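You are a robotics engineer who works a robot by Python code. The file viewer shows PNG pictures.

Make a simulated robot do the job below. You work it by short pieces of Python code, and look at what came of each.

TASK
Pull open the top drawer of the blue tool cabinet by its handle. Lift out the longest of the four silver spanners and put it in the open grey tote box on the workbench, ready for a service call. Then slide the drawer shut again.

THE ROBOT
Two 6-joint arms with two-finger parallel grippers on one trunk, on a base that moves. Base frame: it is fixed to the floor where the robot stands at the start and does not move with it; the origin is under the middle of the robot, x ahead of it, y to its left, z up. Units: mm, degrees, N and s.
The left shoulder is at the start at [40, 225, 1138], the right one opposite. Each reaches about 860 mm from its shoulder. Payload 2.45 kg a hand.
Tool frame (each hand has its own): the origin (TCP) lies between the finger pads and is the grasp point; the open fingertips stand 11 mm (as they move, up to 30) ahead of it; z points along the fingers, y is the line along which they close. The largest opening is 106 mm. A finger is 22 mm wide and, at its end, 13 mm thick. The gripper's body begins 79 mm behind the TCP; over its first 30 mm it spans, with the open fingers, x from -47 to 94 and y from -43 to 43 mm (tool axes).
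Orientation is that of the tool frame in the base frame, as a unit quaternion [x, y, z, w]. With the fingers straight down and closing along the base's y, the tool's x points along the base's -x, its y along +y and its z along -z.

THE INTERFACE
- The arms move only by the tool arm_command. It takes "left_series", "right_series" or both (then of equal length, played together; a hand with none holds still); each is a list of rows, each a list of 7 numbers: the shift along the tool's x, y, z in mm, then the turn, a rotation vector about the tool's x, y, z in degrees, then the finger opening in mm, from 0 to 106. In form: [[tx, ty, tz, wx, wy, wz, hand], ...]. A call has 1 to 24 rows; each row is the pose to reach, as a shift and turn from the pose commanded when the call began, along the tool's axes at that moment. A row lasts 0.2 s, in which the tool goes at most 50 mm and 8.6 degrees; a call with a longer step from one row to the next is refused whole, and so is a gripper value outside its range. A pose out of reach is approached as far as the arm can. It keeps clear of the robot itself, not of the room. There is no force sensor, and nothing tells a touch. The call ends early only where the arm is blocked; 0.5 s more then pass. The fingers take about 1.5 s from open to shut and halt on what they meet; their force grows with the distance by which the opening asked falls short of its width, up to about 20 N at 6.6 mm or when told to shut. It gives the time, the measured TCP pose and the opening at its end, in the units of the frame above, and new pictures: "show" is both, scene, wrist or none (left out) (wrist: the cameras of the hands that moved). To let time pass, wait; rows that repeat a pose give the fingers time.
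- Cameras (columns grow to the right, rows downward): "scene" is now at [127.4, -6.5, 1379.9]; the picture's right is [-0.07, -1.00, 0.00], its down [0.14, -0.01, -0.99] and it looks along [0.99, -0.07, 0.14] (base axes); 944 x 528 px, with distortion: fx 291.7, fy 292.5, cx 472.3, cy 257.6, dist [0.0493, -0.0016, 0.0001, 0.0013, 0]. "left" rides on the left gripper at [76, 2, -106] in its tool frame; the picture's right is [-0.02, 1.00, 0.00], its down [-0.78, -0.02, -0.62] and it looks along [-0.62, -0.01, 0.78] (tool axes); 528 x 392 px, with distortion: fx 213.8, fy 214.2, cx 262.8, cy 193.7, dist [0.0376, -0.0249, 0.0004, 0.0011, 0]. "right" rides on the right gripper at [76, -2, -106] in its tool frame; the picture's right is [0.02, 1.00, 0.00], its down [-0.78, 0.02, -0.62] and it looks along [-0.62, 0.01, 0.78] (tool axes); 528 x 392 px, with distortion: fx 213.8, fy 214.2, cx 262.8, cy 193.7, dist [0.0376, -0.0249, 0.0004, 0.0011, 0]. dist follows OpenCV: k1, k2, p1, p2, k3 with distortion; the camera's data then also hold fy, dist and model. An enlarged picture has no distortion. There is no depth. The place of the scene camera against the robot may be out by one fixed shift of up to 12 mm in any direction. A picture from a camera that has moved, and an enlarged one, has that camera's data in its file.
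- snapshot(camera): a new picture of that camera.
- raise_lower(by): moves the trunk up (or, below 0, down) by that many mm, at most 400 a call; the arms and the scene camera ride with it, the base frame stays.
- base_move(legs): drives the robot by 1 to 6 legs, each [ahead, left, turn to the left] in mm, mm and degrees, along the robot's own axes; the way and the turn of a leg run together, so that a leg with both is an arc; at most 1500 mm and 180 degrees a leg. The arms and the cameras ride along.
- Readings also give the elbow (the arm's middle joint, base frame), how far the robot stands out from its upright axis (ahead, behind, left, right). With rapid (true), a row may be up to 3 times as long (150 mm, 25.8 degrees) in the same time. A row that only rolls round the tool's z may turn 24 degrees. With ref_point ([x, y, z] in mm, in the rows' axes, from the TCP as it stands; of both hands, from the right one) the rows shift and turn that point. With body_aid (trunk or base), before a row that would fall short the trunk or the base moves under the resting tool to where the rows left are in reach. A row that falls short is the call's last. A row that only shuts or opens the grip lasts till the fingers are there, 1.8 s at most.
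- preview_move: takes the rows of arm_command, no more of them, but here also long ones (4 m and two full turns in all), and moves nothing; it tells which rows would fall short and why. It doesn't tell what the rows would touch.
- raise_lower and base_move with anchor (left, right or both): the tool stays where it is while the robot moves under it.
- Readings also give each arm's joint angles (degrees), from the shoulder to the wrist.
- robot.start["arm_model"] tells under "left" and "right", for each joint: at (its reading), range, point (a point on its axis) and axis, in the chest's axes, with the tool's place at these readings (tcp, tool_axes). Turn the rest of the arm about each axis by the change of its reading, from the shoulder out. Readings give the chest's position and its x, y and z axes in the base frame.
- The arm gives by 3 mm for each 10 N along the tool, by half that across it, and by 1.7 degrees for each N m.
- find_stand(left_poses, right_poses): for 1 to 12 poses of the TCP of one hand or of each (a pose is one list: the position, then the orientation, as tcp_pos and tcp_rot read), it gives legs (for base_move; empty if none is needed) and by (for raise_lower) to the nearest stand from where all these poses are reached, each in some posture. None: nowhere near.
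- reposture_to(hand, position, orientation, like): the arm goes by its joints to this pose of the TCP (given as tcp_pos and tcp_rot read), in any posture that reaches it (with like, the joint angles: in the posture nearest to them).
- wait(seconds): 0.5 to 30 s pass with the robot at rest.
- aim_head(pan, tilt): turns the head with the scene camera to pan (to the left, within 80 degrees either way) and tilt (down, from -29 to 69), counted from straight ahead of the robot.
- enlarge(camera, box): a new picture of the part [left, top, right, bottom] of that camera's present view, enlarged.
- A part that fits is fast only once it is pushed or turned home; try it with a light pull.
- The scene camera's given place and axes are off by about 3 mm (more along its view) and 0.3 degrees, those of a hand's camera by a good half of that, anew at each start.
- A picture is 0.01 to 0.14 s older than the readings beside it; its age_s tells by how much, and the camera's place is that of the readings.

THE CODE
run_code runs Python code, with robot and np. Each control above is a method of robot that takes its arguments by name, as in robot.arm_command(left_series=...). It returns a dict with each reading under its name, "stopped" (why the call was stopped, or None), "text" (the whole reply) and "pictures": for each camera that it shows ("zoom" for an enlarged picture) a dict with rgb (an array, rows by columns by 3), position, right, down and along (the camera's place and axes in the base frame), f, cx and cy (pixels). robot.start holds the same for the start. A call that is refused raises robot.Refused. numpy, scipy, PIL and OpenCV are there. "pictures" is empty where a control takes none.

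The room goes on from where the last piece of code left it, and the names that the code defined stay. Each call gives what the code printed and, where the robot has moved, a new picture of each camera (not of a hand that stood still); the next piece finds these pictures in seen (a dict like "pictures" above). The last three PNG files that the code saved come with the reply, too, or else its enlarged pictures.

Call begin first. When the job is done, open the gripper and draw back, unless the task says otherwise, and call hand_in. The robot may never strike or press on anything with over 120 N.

Request:
begin()

```text
The code runs in /workdir/runs/start0.
clock: 0.0
left_tcp_pos: [462.8, 250.1, 1092.9]
left_tcp_rot: [0.0, 1.0, -0.001, 0.0]
left_finger_gap: 106.1
left_joint angles: [161.3, 4.6, 0.0, 100.1, -5.0, -61.3, 0.9]
left_elbow: [171.7, 252.2, 1436.6]
right_tcp_pos: [511.7, -225.0, 1093.2]
right_tcp_rot: [0.0, 1.0, 0.0, 0.0]
right_finger_gap: 105.9
right_joint angles: [153.3, 0.0, 0.0, 87.9, 0.0, -65.3, 0.0]
right_elbow: [213.7, -224.2, 1413.8]
trunk travel left (down, up): [-250.0, 255.0]
robot x, y, heading: [3.6, 0.3, -0.0]
stands out: [559.0, 332.0, 390.0, 388.0]
chest position: [-1.1, 0.4, 1137.3]
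chest axes: [[1.0, 0.0, 0.0], [0.0, 1.0, 0.0], [0.0, 0.0, 1.0]]
head pan, tilt: [-3.8, -7.8]
at 0 s; pictures: scene, right, left
```

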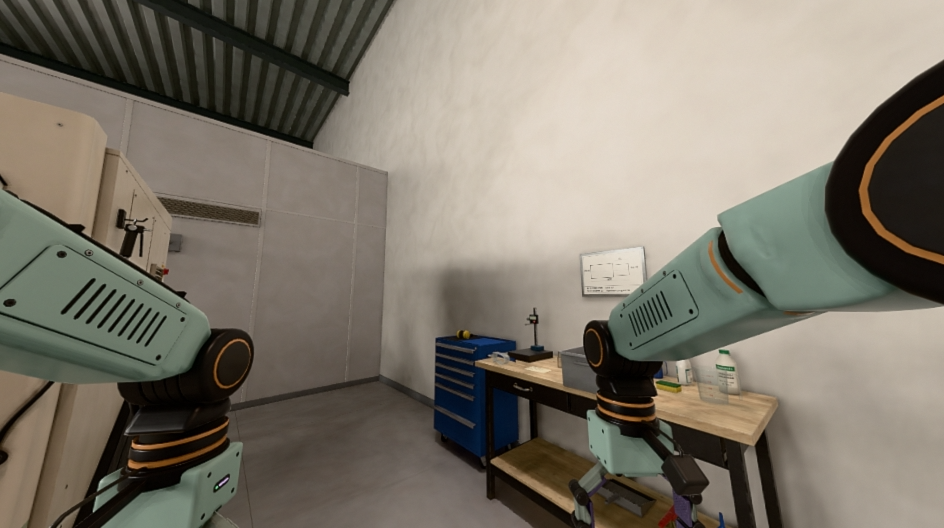

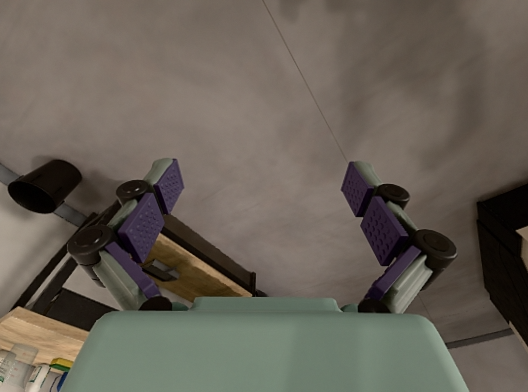

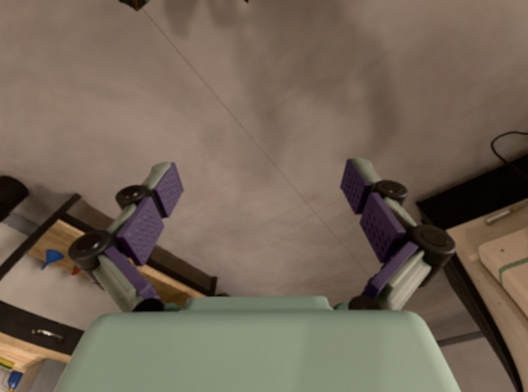

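```python
import pprint
s=robot.start
for k,v in s.items():
    if k not in('pictures',): print(k, v)
for k,v in s['pictures'].items():
    print(k,{a:b for a,b in v.items() if a!='rgb'})
r=robot.enlarge(camera='scene',box=[400,280,640,480])
print(r['text'])
print({a:b for a,b in r['pictures']['zoom'].items() if a!='rgb'})
```

```text
stopped None
text clock: 0.0
left_tcp_pos: [462.8, 250.1, 1092.9]
left_tcp_rot: [0.0, 1.0, -0.001, 0.0]
left_finger_gap: 106.1
left_joint angles: [161.3, 4.6, 0.0, 100.1, -5.0, -61.3, 0.9]
left_elbow: [171.7, 252.2, 1436.6]
right_tcp_pos: [511.7, -225.0, 1093.2]
right_tcp_rot: [0.0, 1.0, 0.0, 0.0]
right_finger_gap: 105.9
right_joint angles: [153.3, 0.0, 0.0, 87.9, 0.0, -65.3, 0.0]
right_elbow: [213.7, -224.2, 1413.8]
trunk travel left (down, up): [-250.0, 255.0]
robot x, y, heading: [3.6, 0.3, -0.0]
stands out: [559.0, 332.0, 390.0, 388.0]
chest position: [-1.1, 0.4, 1137.3]
chest axes: [[1.0, 0.0, 0.0], [0.0, 1.0, 0.0], [0.0, 0.0, 1.0]]
head pan, tilt: [-3.8, -7.8]
clock 0.0
left_tcp_pos [462.8, 250.1, 1092.9]
left_tcp_rot [0.0, 1.0, -0.001, 0.0]
left_finger_gap 106.1
left_joint angles [161.3, 4.6, 0.0, 100.1, -5.0, -61.3, 0.9]
left_elbow [171.7, 252.2, 1436.6]
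right_tcp_pos [511.7, -225.0, 1093.2]
right_tcp_rot [0.0, 1.0, 0.0, 0.0]
right_finger_gap 105.9
right_joint angles [153.3, 0.0, 0.0, 87.9, 0.0, -65.3, 0.0]
right_elbow [213.7, -224.2, 1413.8]
trunk travel left (down, up) [-250.0, 255.0]
robot x, y, heading [3.6, 0.3, -0.0]
stands out [559.0, 332.0, 390.0, 388.0]
chest position [-1.1, 0.4, 1137.3]
chest axes [[1.0, 0.0, 0.0], [0.0, 1.0, 0.0], [0.0, 0.0, 1.0]]
head pan, tilt [-3.8, -7.8]
arm_model {'left': {'at': [161.3, 4.6, 0.0, 100.07, -4.97, -61.28, 0.92], 'range': [[-66.0, 170.0], [-23.0, 147.0], [0.0, 0.0], [2.0, 144.0], [-164.0, 164.0], [-115.0, 115.0], [-172.0, 172.0]], 'point': [[40.0, 155.0, 0.0], [40.0, 225.0, 0.0], [71.1, 232.8, 92.1], [172.3, 251.1, 297.4], [275.0, 252.0, 275.1], [462.7, 249.0, 172.2], [462.7, 249.0, 117.2]], 'axis': [[0.0, -1.0, 0.0], [-0.9472, 0.0, 0.3205], [0.0, 0.0, 0.0], [-0.0257, 0.9968, -0.076], [-0.8768, 0.014, 0.4806], [-0.016, -0.9999, -0.0001], [0.0001, -0.0001, 1.0]], 'slides': [False, False, False, False, False, False, False], 'tcp': [462.7, 249.0, -44.8], 'tool_axes': [[-1.0, 0.0, 0.0001], [0.0, 1.0, 0.0001], [-0.0001, 0.0001, -1.0]]}, 'right': {'at': [153.26, 0.01, 0.0, 87.92, -0.03, -65.32, 0.04], 'range': [[-66.0, 170.0], [-23.0, 147.0], [0.0, 0.0], [2.0, 144.0], [-164.0, 164.0], [-115.0, 115.0], [-172.0, 172.0]], 'point': [[40.0, -155.0, 0.0], [40.0, -225.0, 0.0], [83.9, -225.0, 87.1], [213.1, -225.1, 276.8], [317.1, -225.1, 262.1], [511.7, -225.1, 172.7], [511.7, -225.1, 117.7]], 'axis': [[0.0, -1.0, 0.0], [0.893, 0.0, -0.45], [0.0, 0.0, 0.0], [0.0001, 1.0, 0.0002], [0.9088, 0.0, -0.4173], [0.0001, -1.0, 0.0002], [0.0002, -0.0002, -1.0]], 'slides': [False, False, False, False, False, False, False], 'tcp': [511.8, -225.1, -44.3], 'tool_axes': [[-1.0, 0.0006, -0.0002], [0.0006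, 1.0, -0.0002], [0.0002, -0.0002, -1.0]]}}
scene {'position': array([ 127.4,   -6.5, 1379.9]), 'right': array([-0.067 , -0.9978,  0.    ]), 'down': array([ 0.1356, -0.0091, -0.9907]), 'along': array([ 0.9885, -0.0664,  0.1359]), 'f': 291.7, 'cx': 472.3, 'cy': 257.6, 'fy': 292.5, 'dist': array([ 0.0493, -0.0016,  0.0001,  0.0013,  0.    ]), 'model': 'radial', 'age_s': 0.043}
right {'position': array([ 437.2, -225.2, 1199.6]), 'right': array([-0.0227,  0.9998,  0.0012]), 'down': array([0.7841, 0.0172, 0.6203]), 'along': array([ 0.6201,  0.015 , -0.7843]), 'f': 213.8, 'cx': 262.8, 'cy': 193.7, 'fy': 214.2, 'dist': array([ 0.0376, -0.0249,  0.0004,  0.0011,  0.    ]), 'model': 'radial', 'age_s': 0.051}
left {'position': array([ 385.1,  250.5, 1200. ]), 'right': array([2.150e-02, 9.998e-01, 5.000e-04]), 'down': array([ 0.7837, -0.0171,  0.6209]), 'along': array([ 0.6208, -0.0131, -0.7839]), 'f': 213.8, 'cx': 262.8, 'cy': 193.7, 'fy': 214.2, 'dist': array([ 0.0376, -0.0249,  0.0004,  0.0011,  0.    ]), 'model': 'radial', 'age_s': 0.023}
2.70 times; it has an f, cx and cy of its own
{'position': array([ 127.4,   -6.5, 1379.9]), 'right': array([-0.067 , -0.9978,  0.    ]), 'down': array([ 0.1356, -0.0091, -0.9907]), 'along': array([ 0.9885, -0.0664,  0.1359]), 'f': 787.5, 'cx': 346.9, 'cy': -59.4, 'age_s': 0.043}
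at 0 s; pictures: 002_zoom.png
```

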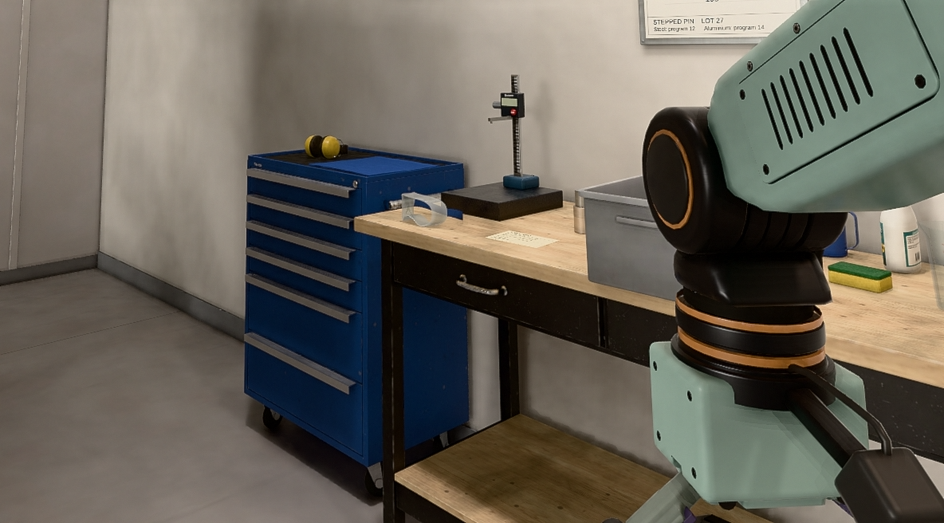

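```python
import cv2
from PIL import Image
from scipy.spatial.transform import Rotation as R
np.set_printoptions(precision=1,suppress=True)
def ray(p,u,v):
    if 'dist' in p and p['dist'] is not None:
        K=np.array([[p['f'],0,p['cx']],[0,p.get('fy',p['f']),p['cy']],[0,0,1]])
        x,y=cv2.undistortPointsIter(np.array([[[u,v]]],float),K,np.array(p['dist'],float),None,None,(cv2.TERM_CRITERIA_COUNT|cv2.TERM_CRITERIA_EPS,50,1e-9))[0,0]
    else:
        x=(u-p['cx'])/p['f'];y=(v-p['cy'])/p.get('fy',p['f'])
    d=x*np.array(p['right'])+y*np.array(p['down'])+np.array(p['along'])
    return np.array(p['position'],float),d/np.linalg.norm(d)
def onz(p,u,v,z):
    o,d=ray(p,u,v);return o+d*(z-o[2])/d[2]
def onplane(p,u,v,p0,n):
    o,d=ray(p,u,v);n=np.array(n,float);return o+d*((np.array(p0)-o)@n)/(d@n)
def tri(*obs):
    A=np.zeros((3,3));b=np.zeros(3);rs=[]
    for p,u,v in obs:
        o,d=ray(p,u,v);M=np.eye(3)-np.outer(d,d);A+=M;b+=M@o;rs.append((o,M))
    X=np.linalg.solve(A,b)
    return X,[round(float(np.linalg.norm(M@(X-o))),1) for o,M in rs]
def proj(p,X):
    d=np.array(X,float)-p['position'];c=np.array([d@p['right'],d@p['down'],d@p['along']])
    K=np.array([[p['f'],0,p['cx']],[0,p.get('fy',p['f']),p['cy']],[0,0,1]])
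    ds=np.array(p['dist'],float) if p.get('dist') is not None else np.zeros(5)
    return cv2.projectPoints(c.reshape(1,3),np.zeros(3),np.zeros(3),K,ds)[0].ravel()
def save(p,name,scale=1):
    im=Image.fromarray(p['rgb'] if isinstance(p,dict) else p)
    if scale!=1: im=im.resize((int(im.width*scale),int(im.height*scale)),Image.LANCZOS)
    im.save(name)
z0=r['pictures']['zoom'];s0=s['pictures']['scene']
for n,(u,v) in dict(corner=(380,380),benchleg=(490,498),wall=(434,409)).items(): print(n,onz(s0,u,v,0))
for n,(u,v) in dict(w1=(272,431),w2=(373,500),corner=(98,268)).items(): print(n,onz(z0,u,v,0))
r=robot.aim_head(pan=0,tilt=25);A=r['pictures']['scene'];save(A,'a.png')
r=robot.aim_head(pan=60,tilt=30);B=r['pictures']['scene'];save(B,'b.png')
r=robot.aim_head(pan=-60,tilt=30);C=r['pictures']['scene'];save(C,'c.png')
r=robot.aim_head(pan=0,tilt=25)
```

```text
corner [5502.  1214.4    0. ]
benchleg [2434.  -284.2    0. ]
wall [4103.5  212.     0. ]
w1 [3223.5   59.    -0. ]
w2 [2758.2 -263.9    0. ]
corner [5457.7 1219.4    0. ]
at 7 s; pictures: scene, a.png, b.png, c.png
```

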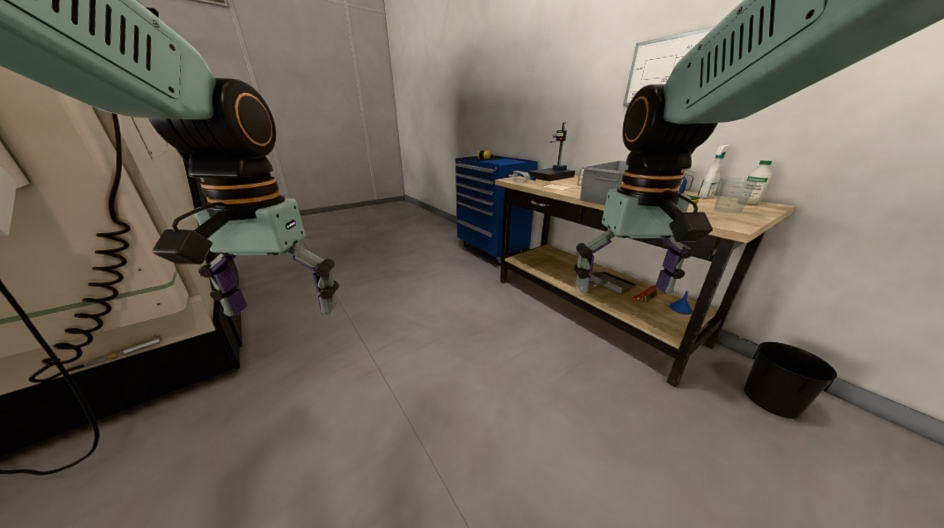

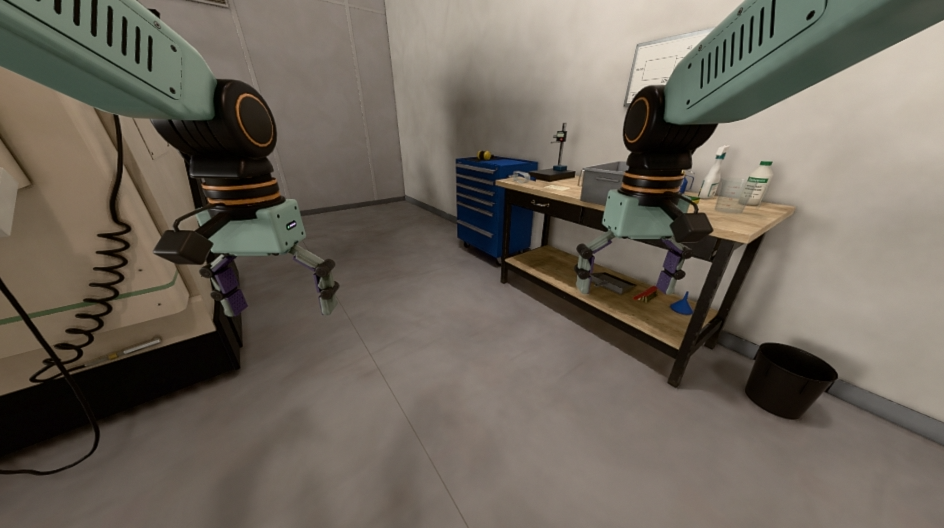

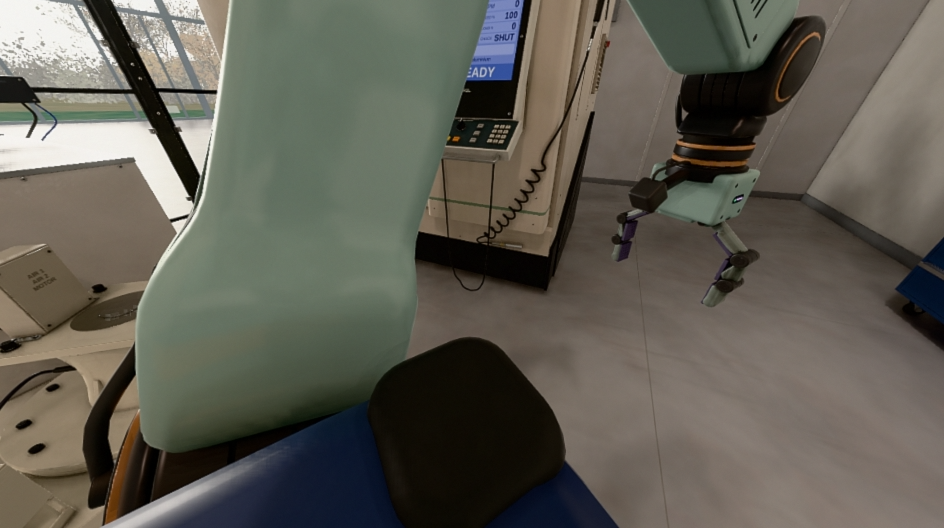

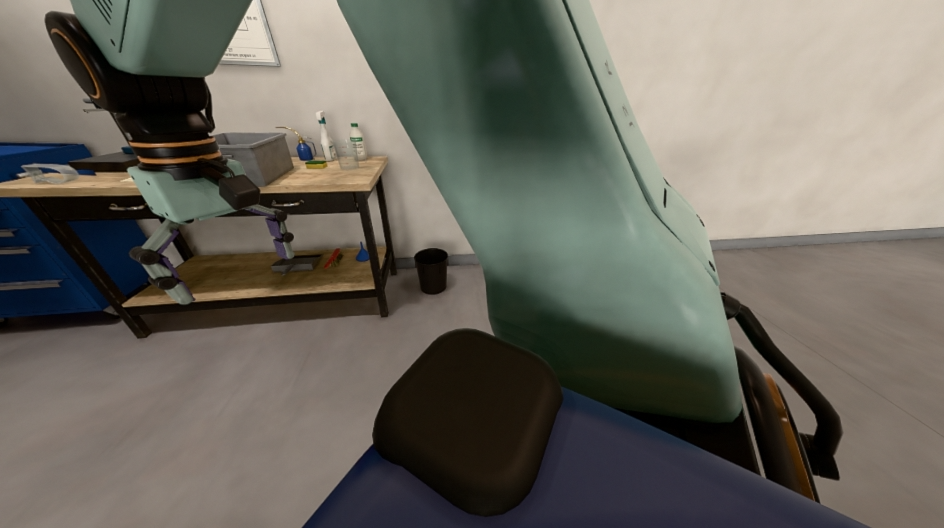

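```python
for n,(u,v) in dict(corner=(404,199),leg1=(504,283),leg2=(673,386),leg3=(709,347),mach=(240,370),mach2=(0,455),mach3=(243,346),line1=(468,527),line2=(345,310),wall1=(943,447),wall2=(455,224),cabw1=(465,250),cabw2=(498,266),bin=(775,415)).items(): print(n,onz(A,u,v,0))
for n,(u,v) in dict(mach=(546,290),mach2=(416,261),mach3=(556,264),cable=(472,291),corner=(802,204)).items(): print(n,onz(B,u,v,0))
for n,(u,v) in dict(leg1=(142,337),leg2=(385,317),leg3=(394,275),wall=(943,238),wall2=(470,265)).items(): print(n,onz(C,u,v,0))
```

```text
corner [5580.7 1280.1    0. ]
leg1 [2432.5 -287.8    0. ]
leg2 [ 1323.5 -1090.7     0. ]
leg3 [ 1633.  -1501.4     0. ]
mach [1440.3 1343.1    0. ]
mach2 [1017.9 1985.1    0. ]
mach3 [1639.4 1467.3    0. ]
line1 [707.3  16.    0. ]
line2 [2021.5  980.5    0. ]
wall1 [ 1054.4 -2014.4     0. ]
wall2 [4111.4  245.1    0. ]
cabw1 [3181.4   81.7    0. ]
cabw2 [2775.2 -261.2    0. ]
bin [ 1170.8 -1465.2     0. ]
mach [1459.  1358.9    0. ]
mach2 [ 763.4 2256.6    0. ]
mach3 [1793.9 1600.9    0. ]
cable [ 969.7 1626.     0. ]
corner [5351.7 1177.5    0. ]
leg1 [2439.  -272.8    0. ]
leg2 [ 1324.5 -1086.7     0. ]
leg3 [ 1626.1 -1493.3     0. ]
wall [-2321.8 -4507.8     0. ]
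wall2 [ 1168.7 -1935.8     0. ]
at 7 s; pictures: none, as the robot has not moved
```

```python
TH=np.radians(-53.8)
nA=np.array([np.cos(TH),np.sin(TH),0]);nB=np.array([-np.sin(TH),np.cos(TH),0]);nZ=np.array([0,0,1.])
RM=np.array([nA,nB,nZ]).T   # room->base
def room(X): return RM.T@np.array(X,float)
def base(X): return RM@np.array(X,float)
last=r
def goto(a,b,head=None,**kw):
    global last
    x,y,h=last['robot x, y, heading']
    T=base([a,b,0]);d=T[:2]-[x,y];c,s_=np.cos(np.radians(h)),np.sin(np.radians(h))
    loc=[c*d[0]+s_*d[1],-s_*d[0]+c*d[1]]
    if head is None: head=np.degrees(TH)
    legs=[]
    n=int(np.ceil(np.hypot(*loc)/1450))
    if np.hypot(*loc)>2:
        legs+= [[loc[0]/n,loc[1]/n,0]]*n
    if abs(head-h)>0.2: legs.append([0,0,head-h])
    last=robot.base_move(legs=[[float(q) for q in l] for l in legs],**kw)
    x,y,h=last['robot x, y, heading']
    print('stopped',last['stopped'],'room',room([x,y,0]),h)
    return last
r=goto(750,1200)
print(r['text'])
D=r['pictures']['scene']
```

```text
stopped None room [ 739.6 1204.2    0. ] -53.1
clock: 32.3
left_tcp_pos: [1885.6, -105.6, 1094.6]
left_tcp_rot: [0.447, 0.895, -0.001, 0.0]
left_finger_gap: 106.1
left_joint angles: [161.3, 4.6, 0.0, 100.1, -5.0, -61.3, 0.9]
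left_elbow: [1714.2, 131.1, 1437.3]
right_tcp_pos: [1535.0, -429.2, 1094.0]
right_tcp_rot: [0.447, 0.895, 0.0, 0.0]
right_finger_gap: 105.9
right_joint angles: [153.3, 0.0, 0.0, 87.9, 0.0, -65.4, 0.0]
right_elbow: [1353.9, -190.5, 1413.4]
trunk travel left (down, up): [-250.0, 255.0]
robot x, y, heading: [1408.6, 114.4, -53.1]
stands out: [559.0, 352.0, 388.0, 388.0]
chest position: [1408.8, 116.1, 1138.9]
chest axes: [[0.6004, -0.7997, 0.0002], [0.7997, 0.6004, 0.0006], [-0.0006, -0.0002, 1.0]]
head pan, tilt: [-0.1, 25.0]
at 32 s; pictures: scene, right, left
```

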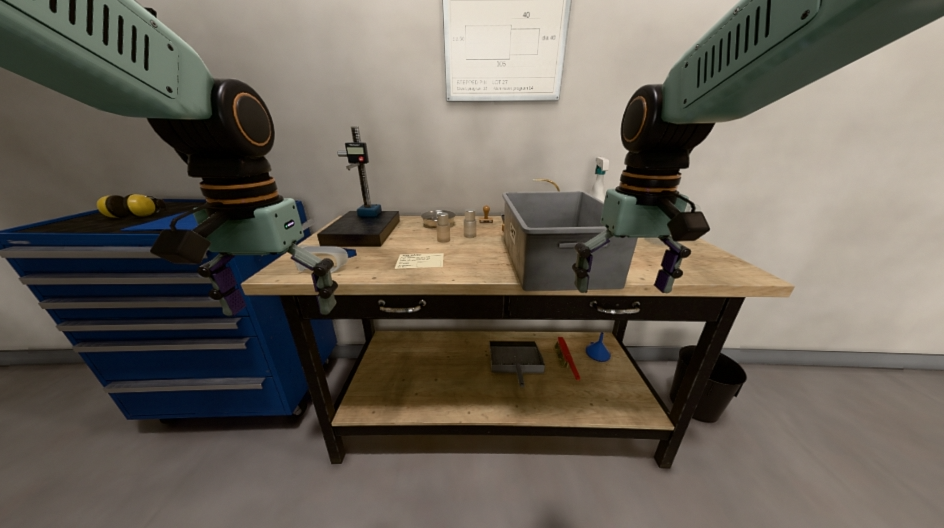

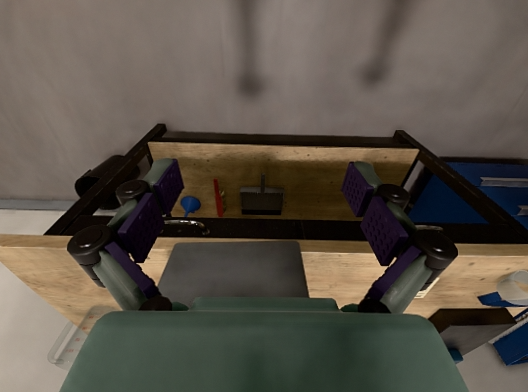

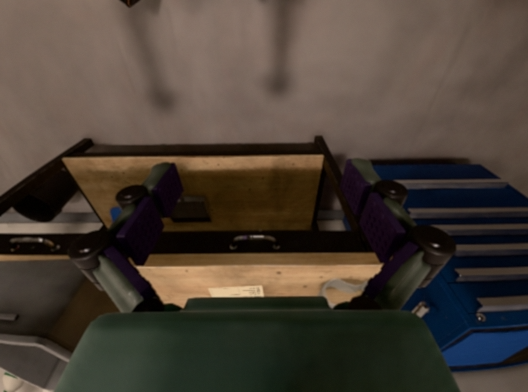

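```python
D=seen['scene']
z1=robot.enlarge(camera='scene',box=[380,235,470,285])['pictures']['zoom']
z2=robot.enlarge(camera='scene',box=[460,160,700,310])['pictures']['zoom']
z3=robot.enlarge(camera='scene',box=[0,170,360,440])['pictures']['zoom']
for n,o in dict(benchFL=[(D,241,285),(z0,354,218)],benchFR=[(D,794,287),(A,746,237)],toteFLbot=[(D,523,290),(z0,588,283)],toteFLtop=[(D,525,230),(z0,577,192)]).items():
    X,e=tri(*o);print(n,room(X),e)
```

```text
benchFL [1574.6 1845.8  908.3] [0.0, 0.0]
benchFR [1582.3  367.8  902.9] [5.0, 5.0]
toteFLbot [1550.5 1077.7  906.2] [2.7, 2.7]
toteFLtop [1535.9 1087.3 1084.7] [0.0, 0.0]
at 32 s; pictures: 010_zoom.png, 011_zoom.png, 012_zoom.png
```

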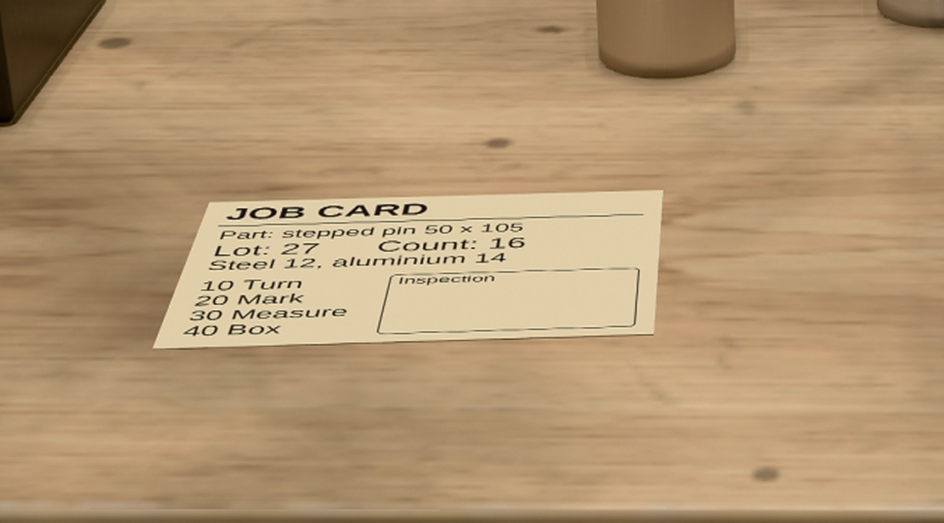

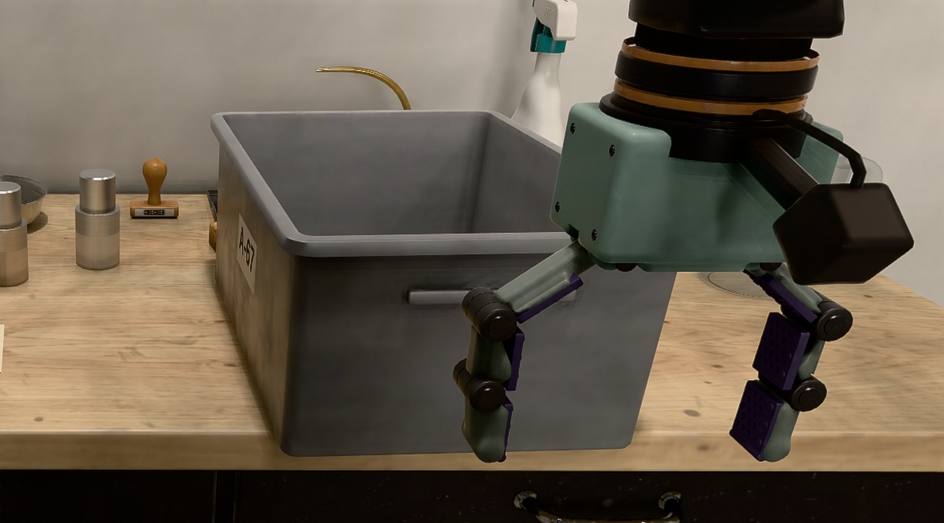

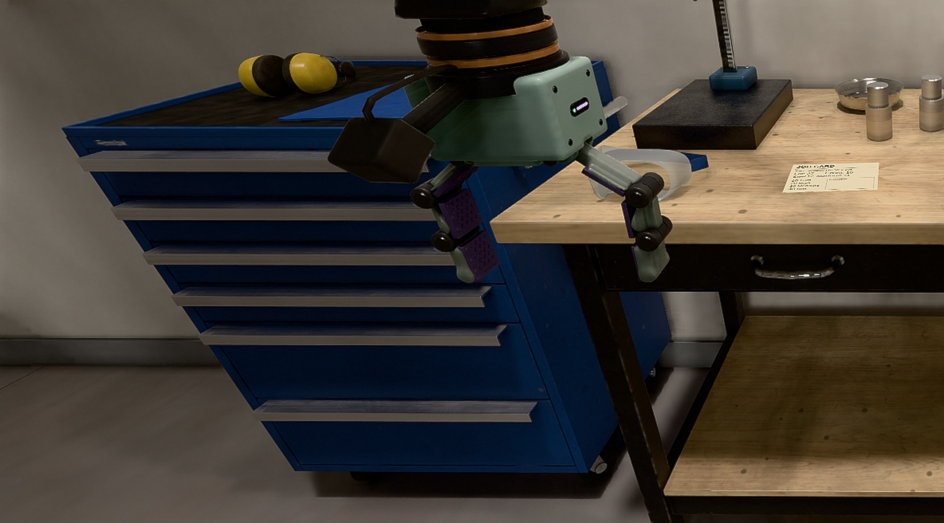

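```python
r=goto(850,2350)
E=r['pictures']['scene']
z4=robot.enlarge(camera='scene',box=[340,180,620,337])['pictures']['zoom']
```

```text
stopped None room [ 840.3 2352.8    0. ] -52.8
at 48 s; pictures: scene, right, left, 014_zoom.png
```

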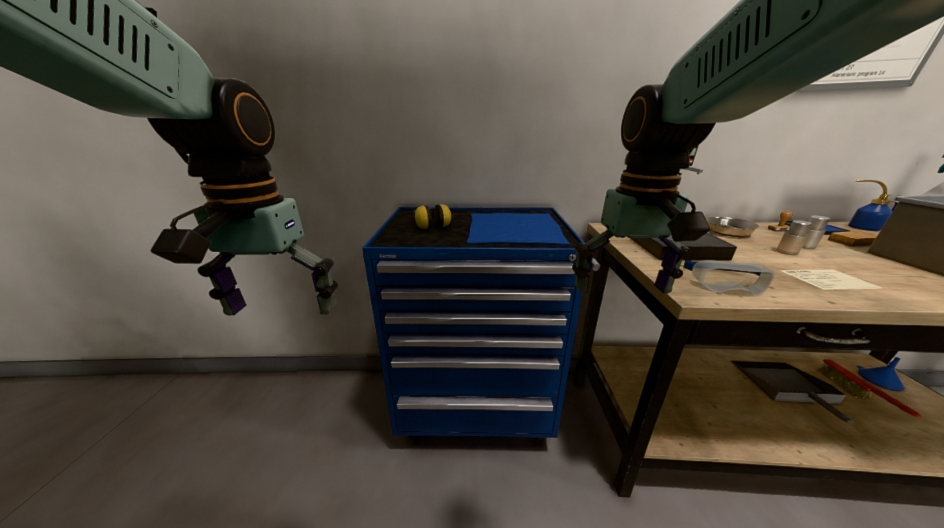

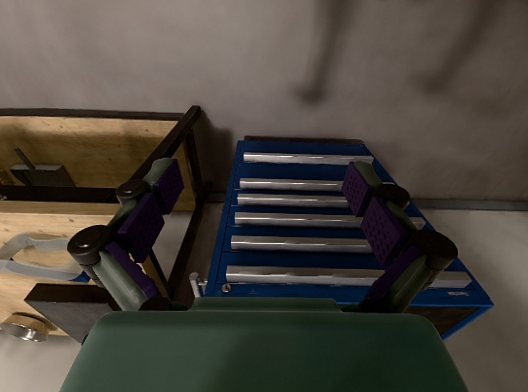

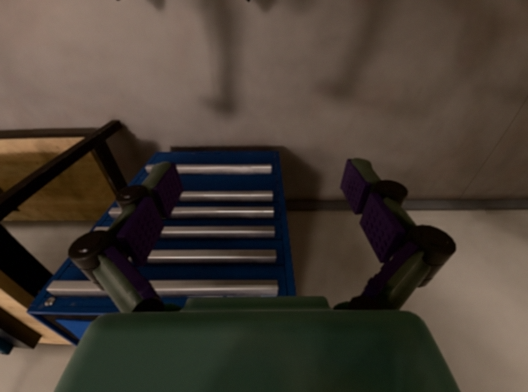

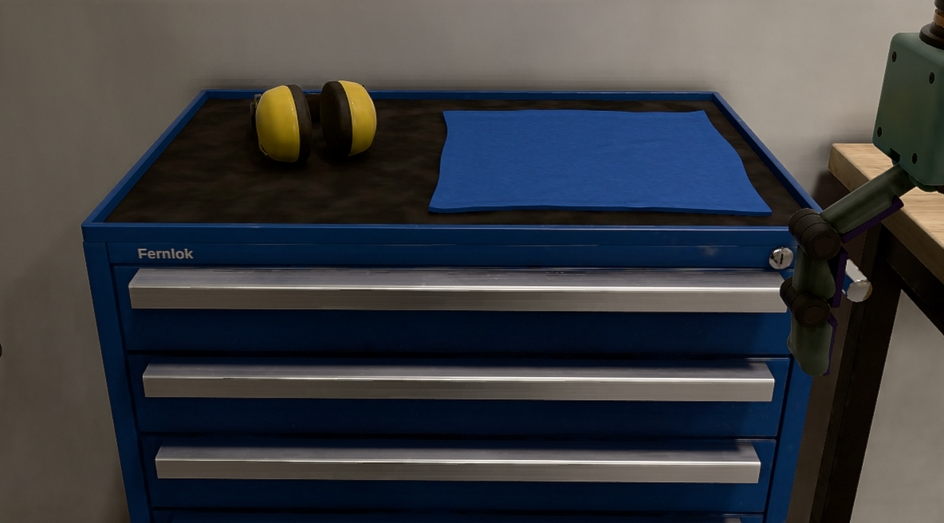

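```python
ER=seen['right'];EL=seen['left']
z5=robot.enlarge(camera='scene',box=[350,235,440,310])['pictures']['zoom']
z6=robot.enlarge(camera='right',box=[180,230,280,305])['pictures']['zoom']
z7=robot.enlarge(camera='right',box=[410,240,510,315])['pictures']['zoom']
```

```text
at 48 s; pictures: 016_zoom.png, 017_zoom.png, 018_zoom.png
```

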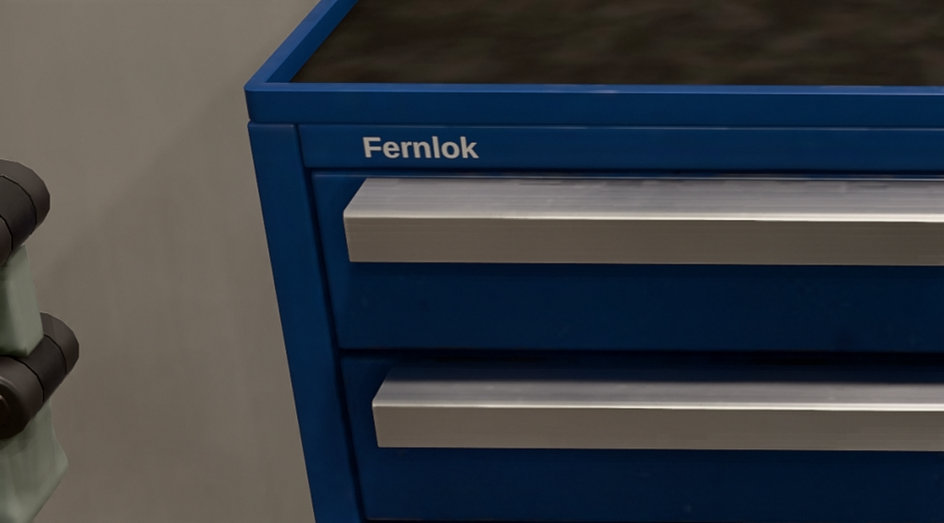

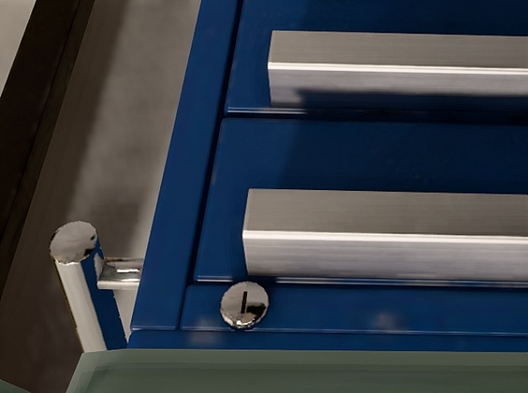

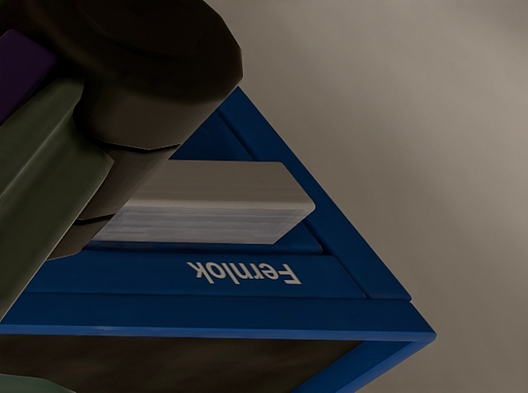

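```python
for n,o in dict(hL_topback=[(z5,366,179),(z7,273,244)],hL_topfront=[(z5,344,213),(z7,315,207)],hL_botfront=[(z5,350,261),(z7,281,162)],
 cabTL=[(z5,245,89),(z7,437,336)],cabTL0=[(z5,245,89),(z3,62,129)],hL_tf2=[(z5,344,213),(z3,78,159)],lock=[(z4,781,258),(z6,244,306)],hR_botfront=[(z4,786,312),(z6,249,188)],
 h2R_botfront=[(z4,772,401),(z6,272,31)],h2R_topfront=[(z4,774,377),(z6,268,66)],h2R_topback=[(z4,758,363),(z6,272,107)]).items():
    X,e=tri(*o);print(n,room(X),e)
```

```text
hL_topback [1777.4 2649.4  928. ] [4.5, 4.5]
hL_topfront [1743.5 2648.4  928.1] [4.6, 4.6]
hL_botfront [1742.6 2648.6  905.4] [4.7, 4.7]
cabTL [1779.9 2697.5  969.8] [4.3, 4.3]
cabTL0 [1772.2 2694.1  975.7] [1.9, 1.9]
hL_tf2 [1738.6 2646.6  934.4] [1.1, 1.1]
lock [1768.1 2066.1  948.5] [4.5, 4.5]
hR_botfront [1729.5 2067.2  914.4] [4.8, 4.8]
h2R_botfront [1725.4 2067.8  826.3] [4.0, 4.0]
h2R_topfront [1723.2 2069.5  851.6] [5.4, 5.4]
h2R_topback [1783.1 2065.3  830.5] [4.8, 4.8]
at 48 s; pictures: none, as the robot has not moved
```

```python
last=r
RB=R.from_matrix(RM)
def upd(x):
    global last
    last=x
    if x['stopped']: print('STOPPED:',x['stopped'])
    return x
def pose(h):
    return room(last[h+'_tcp_pos']), RB.inv()*R.from_quat(last[h+'_tcp_rot'])
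def rot(zdir,xdir):
    z=np.array(zdir,float);z/=np.linalg.norm(z);x=np.array(xdir,float);x-=z*(x@z);x/=np.linalg.norm(x)
    return R.from_matrix(np.array([x,np.cross(z,x),z]).T)
G={'left':106,'right':106}
def mkrows(h,P,Rt=None,g=None,step=40,ang=7,start=None):
    p0,r0=start or pose(h)
    if Rt is None: Rt=r0
    if g is None: g=G[h]
    d=r0.inv().apply(np.array(P,float)-p0);w=(r0.inv()*Rt).as_rotvec(degrees=True)
    n=max(1,int(np.ceil(max(np.linalg.norm(d)/step,np.linalg.norm(w)/ang))))
    return [[*map(float,d*(i/n)),*map(float,w*(i/n)),float(g)] for i in range(1,n+1)]
def report(h):
    p,q=pose(h);m=q.as_matrix()
    print(h,'tcp',p,'z',np.round(m[:,2],3).tolist(),'x',np.round(m[:,0],3).tolist(),'gap',last[h+'_finger_gap'],'J',last[h+'_joint angles'])
def move(h,P,Rt=None,g=None,step=40,ang=7,show=None,quiet=False):
    if Rt is None: Rt=pose(h)[1]
    if g is not None: G[h]=g
    for it in range(6):
        rows=mkrows(h,P,Rt,None,step,ang)
        kw={h+'_series':rows[:24]}
        if show and len(rows)<=24: kw['show']=show
        x=upd(robot.arm_command(**kw))
        if x['stopped'] or len(rows)<=24: break
    if not quiet: report(h)
    return x
def grip(h,g,n=1):
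    G[h]=g
    x=upd(robot.arm_command(**{h+'_series':[[0,0,0,0,0,0,float(g)]]*n}));report(h);return x
def prev(h,P,Rt=None):
    print(robot.preview_move(**{h+'_series':mkrows(h,P,Rt,step=60,ang=10)})['text'])
r=goto(930,2350)
report('left');report('right')
RH=rot([1,0,0],[0,1,0])
prev('left',[1560,2680,960],RH)
```

```text
stopped None room [ 927.  2346.7    0. ] -54.2
left tcp [1389.2 2596.1 1094.9] z [0.0, 0.0, -1.0] x [-1.0, -0.001, -0.0] gap 106.1 J [161.3, 4.6, 0.0, 100.1, -5.0, -61.3, 0.9]
right tcp [1438.1 2119.6 1094.3] z [-0.002, -0.001, -1.0] x [-1.0, 0.001, 0.002] gap 105.9 J [153.2, 0.1, 0.0, 87.9, -0.1, -65.3, 0.0]
left hand would fall short: row 10, 11, 12, 13 (row 10: joint 4 at its end (1 is at the shoulder); short by 10.0 mm and 5.0 degrees; another posture of the arm reaches the last pose; with body_aid the robot looks for a place from which the rows are in reach)
at 51 s; pictures: scene, right, left
```

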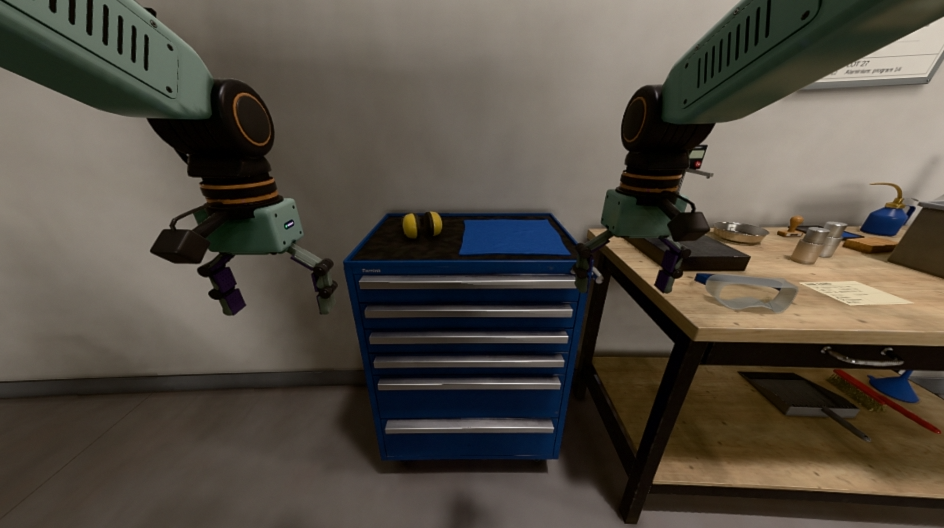

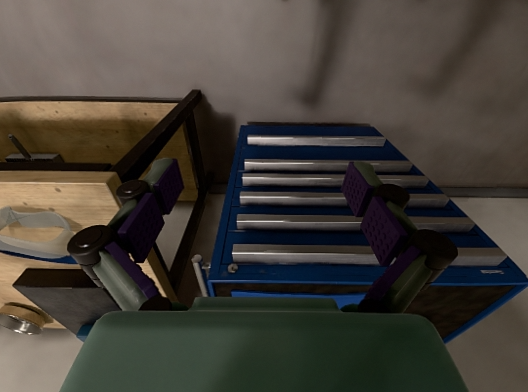

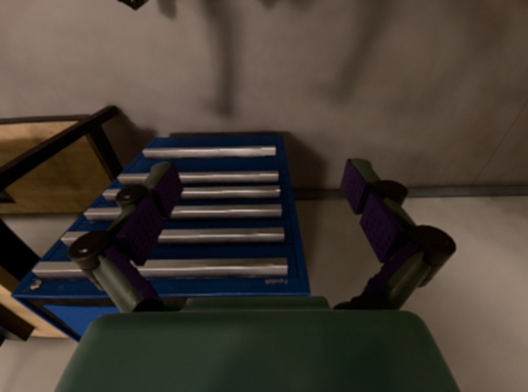

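```python
from scipy.optimize import least_squares
AM=robot.start['arm_model']
def fk(h,q,pts=False):
    m=AM[h];Rr=np.eye(3);t=np.zeros(3);P=[]
    for i in range(7):
        p=np.array(m['point'][i]);P.append(Rr@p+t)
        if i==2: continue
        ax=np.array(m['axis'][i]);Ri=R.from_rotvec(ax/np.linalg.norm(ax)*np.radians(q[i]-m['at'][i])).as_matrix()
        t=t+Rr@(p-Ri@p);Rr=Rr@Ri
    out=(Rr@np.array(m['tcp'])+t,Rr@np.array(m['tool_axes']).T)
    return out+(P,) if pts else out
def chest():
    return room(last['chest position']), RM.T@np.array(last['chest axes']).T
def ik(h,P,Rt,q0=None,ch=None,n=25):
    c,Cm=ch or chest();p=Cm.T@(np.array(P,float)-c);M=Cm.T@Rt.as_matrix()
    rg=np.array(AM[h]['range']);idx=[0,1,3,4,5,6];lo,hi=rg[idx,0],rg[idx,1]
    def f(x):
        q=np.insert(x,2,0);a,b=fk(h,q);return np.r_[a-p,300*R.from_matrix(M.T@b).as_rotvec()]
    sols=[];rs=np.random.RandomState(0)
    starts=[np.clip(np.array(q0)[idx],lo+.01,hi-.01)] if q0 is not None else [lo+(hi-lo)*rs.rand(6) for _ in range(n)]
    for x0 in starts:
        s_=least_squares(f,x0,bounds=(lo,hi))
        if s_.cost<2:
            q=np.insert(s_.x,2,0)
            if not any(np.abs(q-o).max()<2 for o in sols): sols.append(q)
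    return sols
for P in ([1560,2680,960],[1680,2750,920],[1740,2500,920],[1400,2500,920]):
    print(P,ik('left',P,RH,n=12),ik('left',P,rot([1,0,0],[0,-1,0]),n=12))
```

```text
[1560, 2680, 960] [array([119.3,  24.4,   0. , 106.6, 158.2, -75.9,  83. ]), array([119.3,  24.4,   0. , 106.6, -21.8,  75.9, -97. ])] [array([119.3,  24.4,   0. , 106.6, 158.2, -75.9, -97. ]), array([119.3,  24.4,   0. , 106.6, -21.8,  75.9,  83. ])]
[1680, 2750, 920] [array([100.2,  21.7,   0. ,  65.4, 154.3, -57.1, 100.6]), array([100.2,  21.7,   0. ,  65.4, -25.7,  57.1, -79.4])] [array([100.2,  21.7,   0. ,  65.4, 154.3, -57.1, -79.4]), array([100.2,  21.7,   0. ,  65.4, -25.7,  57.1, 100.6])]
[1740, 2500, 920] [array([ 94.2,  -7.5,   0. ,  51.8,  10.1,  48. , -96.2])] [array([94.2, -7.5,  0. , 51.8, 10.1, 48. , 83.8])]
[1400, 2500, 920] [] []
at 51 s; pictures: none, as the robot has not moved
```

```python
def repost(h,P,Rt,like=None):
    kw=dict(hand=h,position=[float(x) for x in base(P)],orientation=[float(x) for x in (RB*Rt).as_quat()])
    if like is not None: kw['like']=[float(x) for x in like]
    x=upd(robot.reposture_to(**kw));report(h);return x
q=ik('left',[1540,2660,1000],RH,q0=[119,24,0,106,-21,75,-97]);print(q)
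repost('left',[1540,2660,1000],RH,q[0])
move('left',[1660,2730,920],RH)
```

```text
[array([ 127.5,   24.3,    0. ,  115.5,  -19.6,   76.1, -100.5])]
left tcp [1540.6 2659.9 1000.2] z [1.0, -0.004, -0.001] x [0.004, 1.0, 0.002] gap 106.1 J [127.8, 24.4, 0.0, 115.7, -19.8, 76.1, -100.7]
left tcp [1660.8 2730.6  920.6] z [1.0, -0.0, 0.003] x [0.0, 1.0, 0.0] gap 106.1 J [103.6, 21.1, 0.0, 73.9, -23.4, 61.7, -83.5]
at 57 s; pictures: scene, left
```

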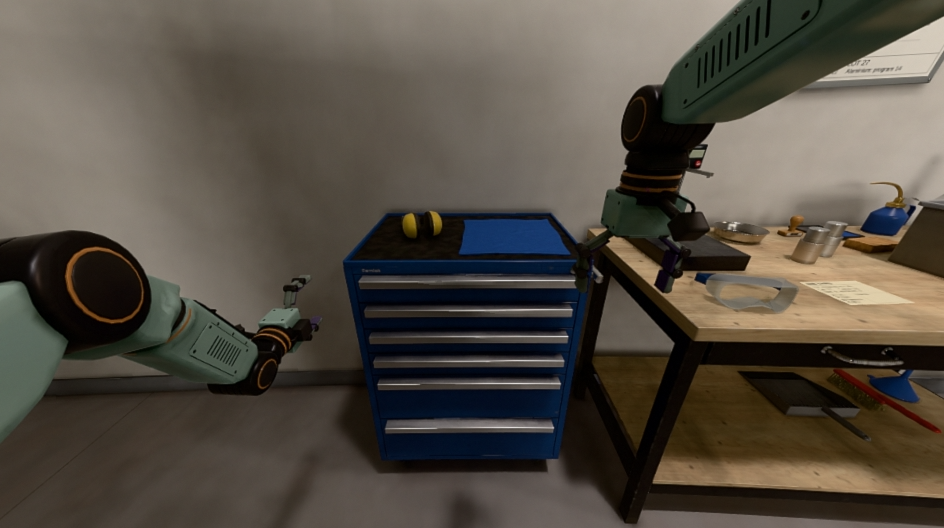

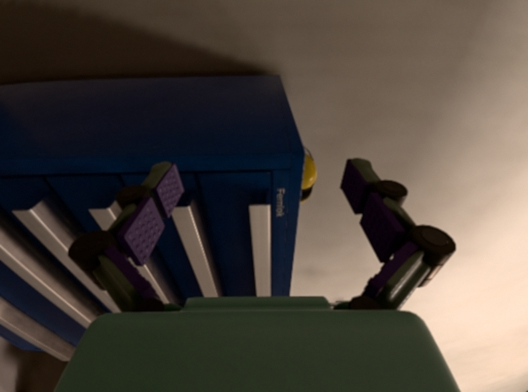

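```python
def zoom(cam,box,name=None,gam=0.6,scale=2):
    z=robot.enlarge(camera=cam,box=[int(b) for b in box])['pictures']['zoom']
    if name:
        im=(255*(z['rgb']/255.)**gam).astype(np.uint8);save(im,name,scale)
    return z
y1=zoom('left',[170,160,310,264],'y1.png')
move('left',[1680,2600,940],RH)
y2=zoom('left',[170,40,310,144],'y2.png')
```

```text
left tcp [1678.2 2601.8  940.5] z [1.0, 0.005, 0.001] x [-0.005, 1.0, -0.002] gap 106.1 J [106.9, 4.1, 0.0, 78.7, -4.0, 61.9, -89.3]
at 59 s; pictures: scene, left, y1.png, y2.png
```

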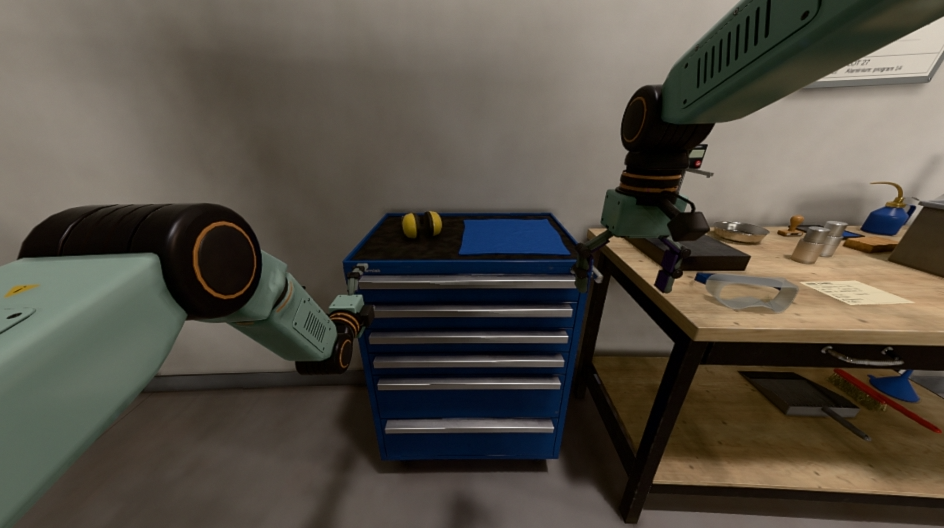

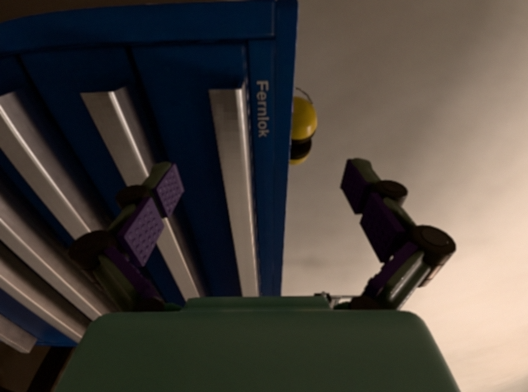

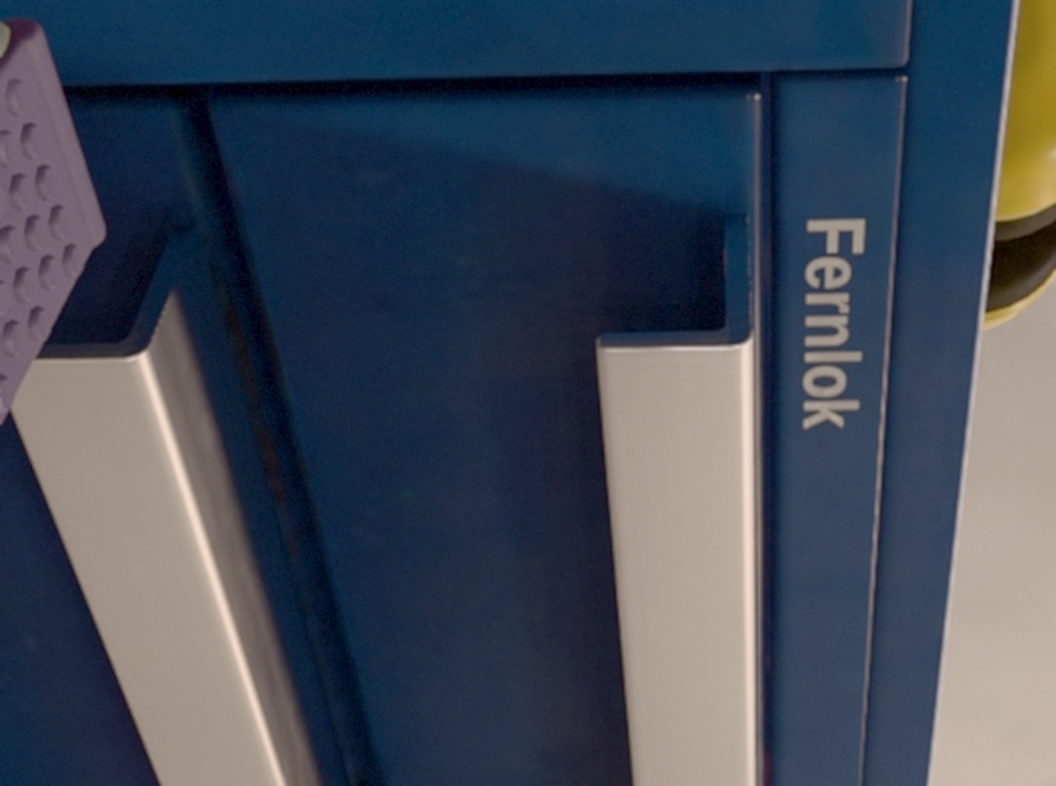

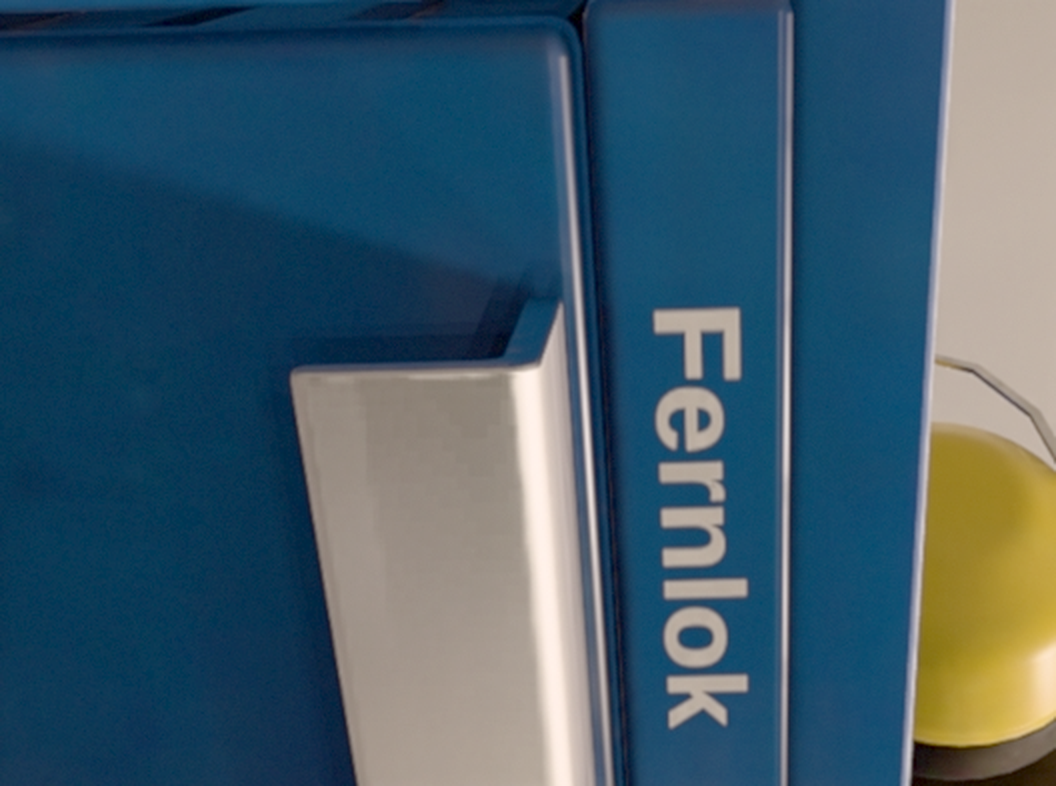

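```python
def t2(*o):
    X,e=tri(*[(p,(u+.5)/2-.5,(v+.5)/2-.5) for p,u,v in o]);return room(X),e
print('botfront',t2((y1,597,346),(y2,291,374)))
print('topfront',t2((y1,752,343),(y2,545,368)))
print('topback',t2((y1,749,218),(y2,562,301)))
print('F',t2((y1,864,218),(y2,738,308)))
print('k',t2((y1,803,429),(y2,669,728)))
print('drawer corner',t2((y1,760,93),(y2,572,25)))
L2=seen['left']
for n,o in dict(hR_botfront=[(z4,786,312)],hL=[(z4,133,307)]).items(): 
    print(n,[room(onz(*o[0],z)) for z in (905,908,911)])
print(room(onz(z6,249,188,908)),room(onz(z7,281,162,908)))
```

```text
botfront (array([1740.6, 2641.6,  901.7]), [0.4, 0.4])
topfront (array([1740.9, 2641.5,  925.8]), [0.8, 0.8])
topback (array([1772.2, 2641.6,  925.8]), [0.4, 0.4])
F (array([1773.3, 2640.3,  945.3]), [0.5, 0.5])
k (array([1773.5, 2590.6,  935.9]), [0.5, 0.5])
drawer corner (array([1771.8, 2666.8,  928.1]), [1.0, 1.0])
hR_botfront [array([1756.6, 2059.9,  905. ]), array([1750.9, 2062. ,  908. ]), array([1745.2, 2064.1,  911. ])]
hL [array([1755. , 2651.9,  905. ]), array([1749.3, 2649.8,  908. ]), array([1743.7, 2647.6,  911. ])]
[1731.3 2064.7  908. ] [1730.  2636.1  908. ]
at 59 s; pictures: none, as the robot has not moved
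```

```python
move('left',[1620,2585,930],RH)
r=goto(935,2120)
move('left',[1660,2352,914],RH,g=24)
grip('left',24)
f24=zoom('left',[190,110,340,222],'f24.png')
grip('left',56)
f56=zoom('left',[190,110,340,222],'f56.png')
```

```text
left tcp [1620.9 2584.3  929.9] z [1.0, -0.002, -0.004] x [0.002, 1.0, 0.001] gap 106.1 J [110.4, 2.4, 0.0, 93.4, -2.5, 72.9, -90.1]
stopped None room [ 935.7 2125.7    0. ] -53.3
left tcp [1655.4 2350.3  915.9] z [1.0, -0.001, -0.002] x [0.001, 1.0, -0.001] gap 24.1 J [105.8, -0.4, 0.0, 84.3, -0.1, 68.3, -89.9]
left tcp [1655.8 2350.3  915.4] z [1.0, -0.001, -0.001] x [0.001, 1.0, 0.002] gap 24.1 J [105.8, -0.3, 0.0, 84.2, -0.2, 68.3, -89.9]
left tcp [1657.7 2349.3  915.7] z [1.0, -0.0, -0.006] x [0.0, 1.0, 0.0] gap 56.2 J [105.8, -0.3, 0.0, 84.2, -0.2, 68.3, -89.9]
at 67 s; pictures: scene, right, left, f24.png, f56.png
```

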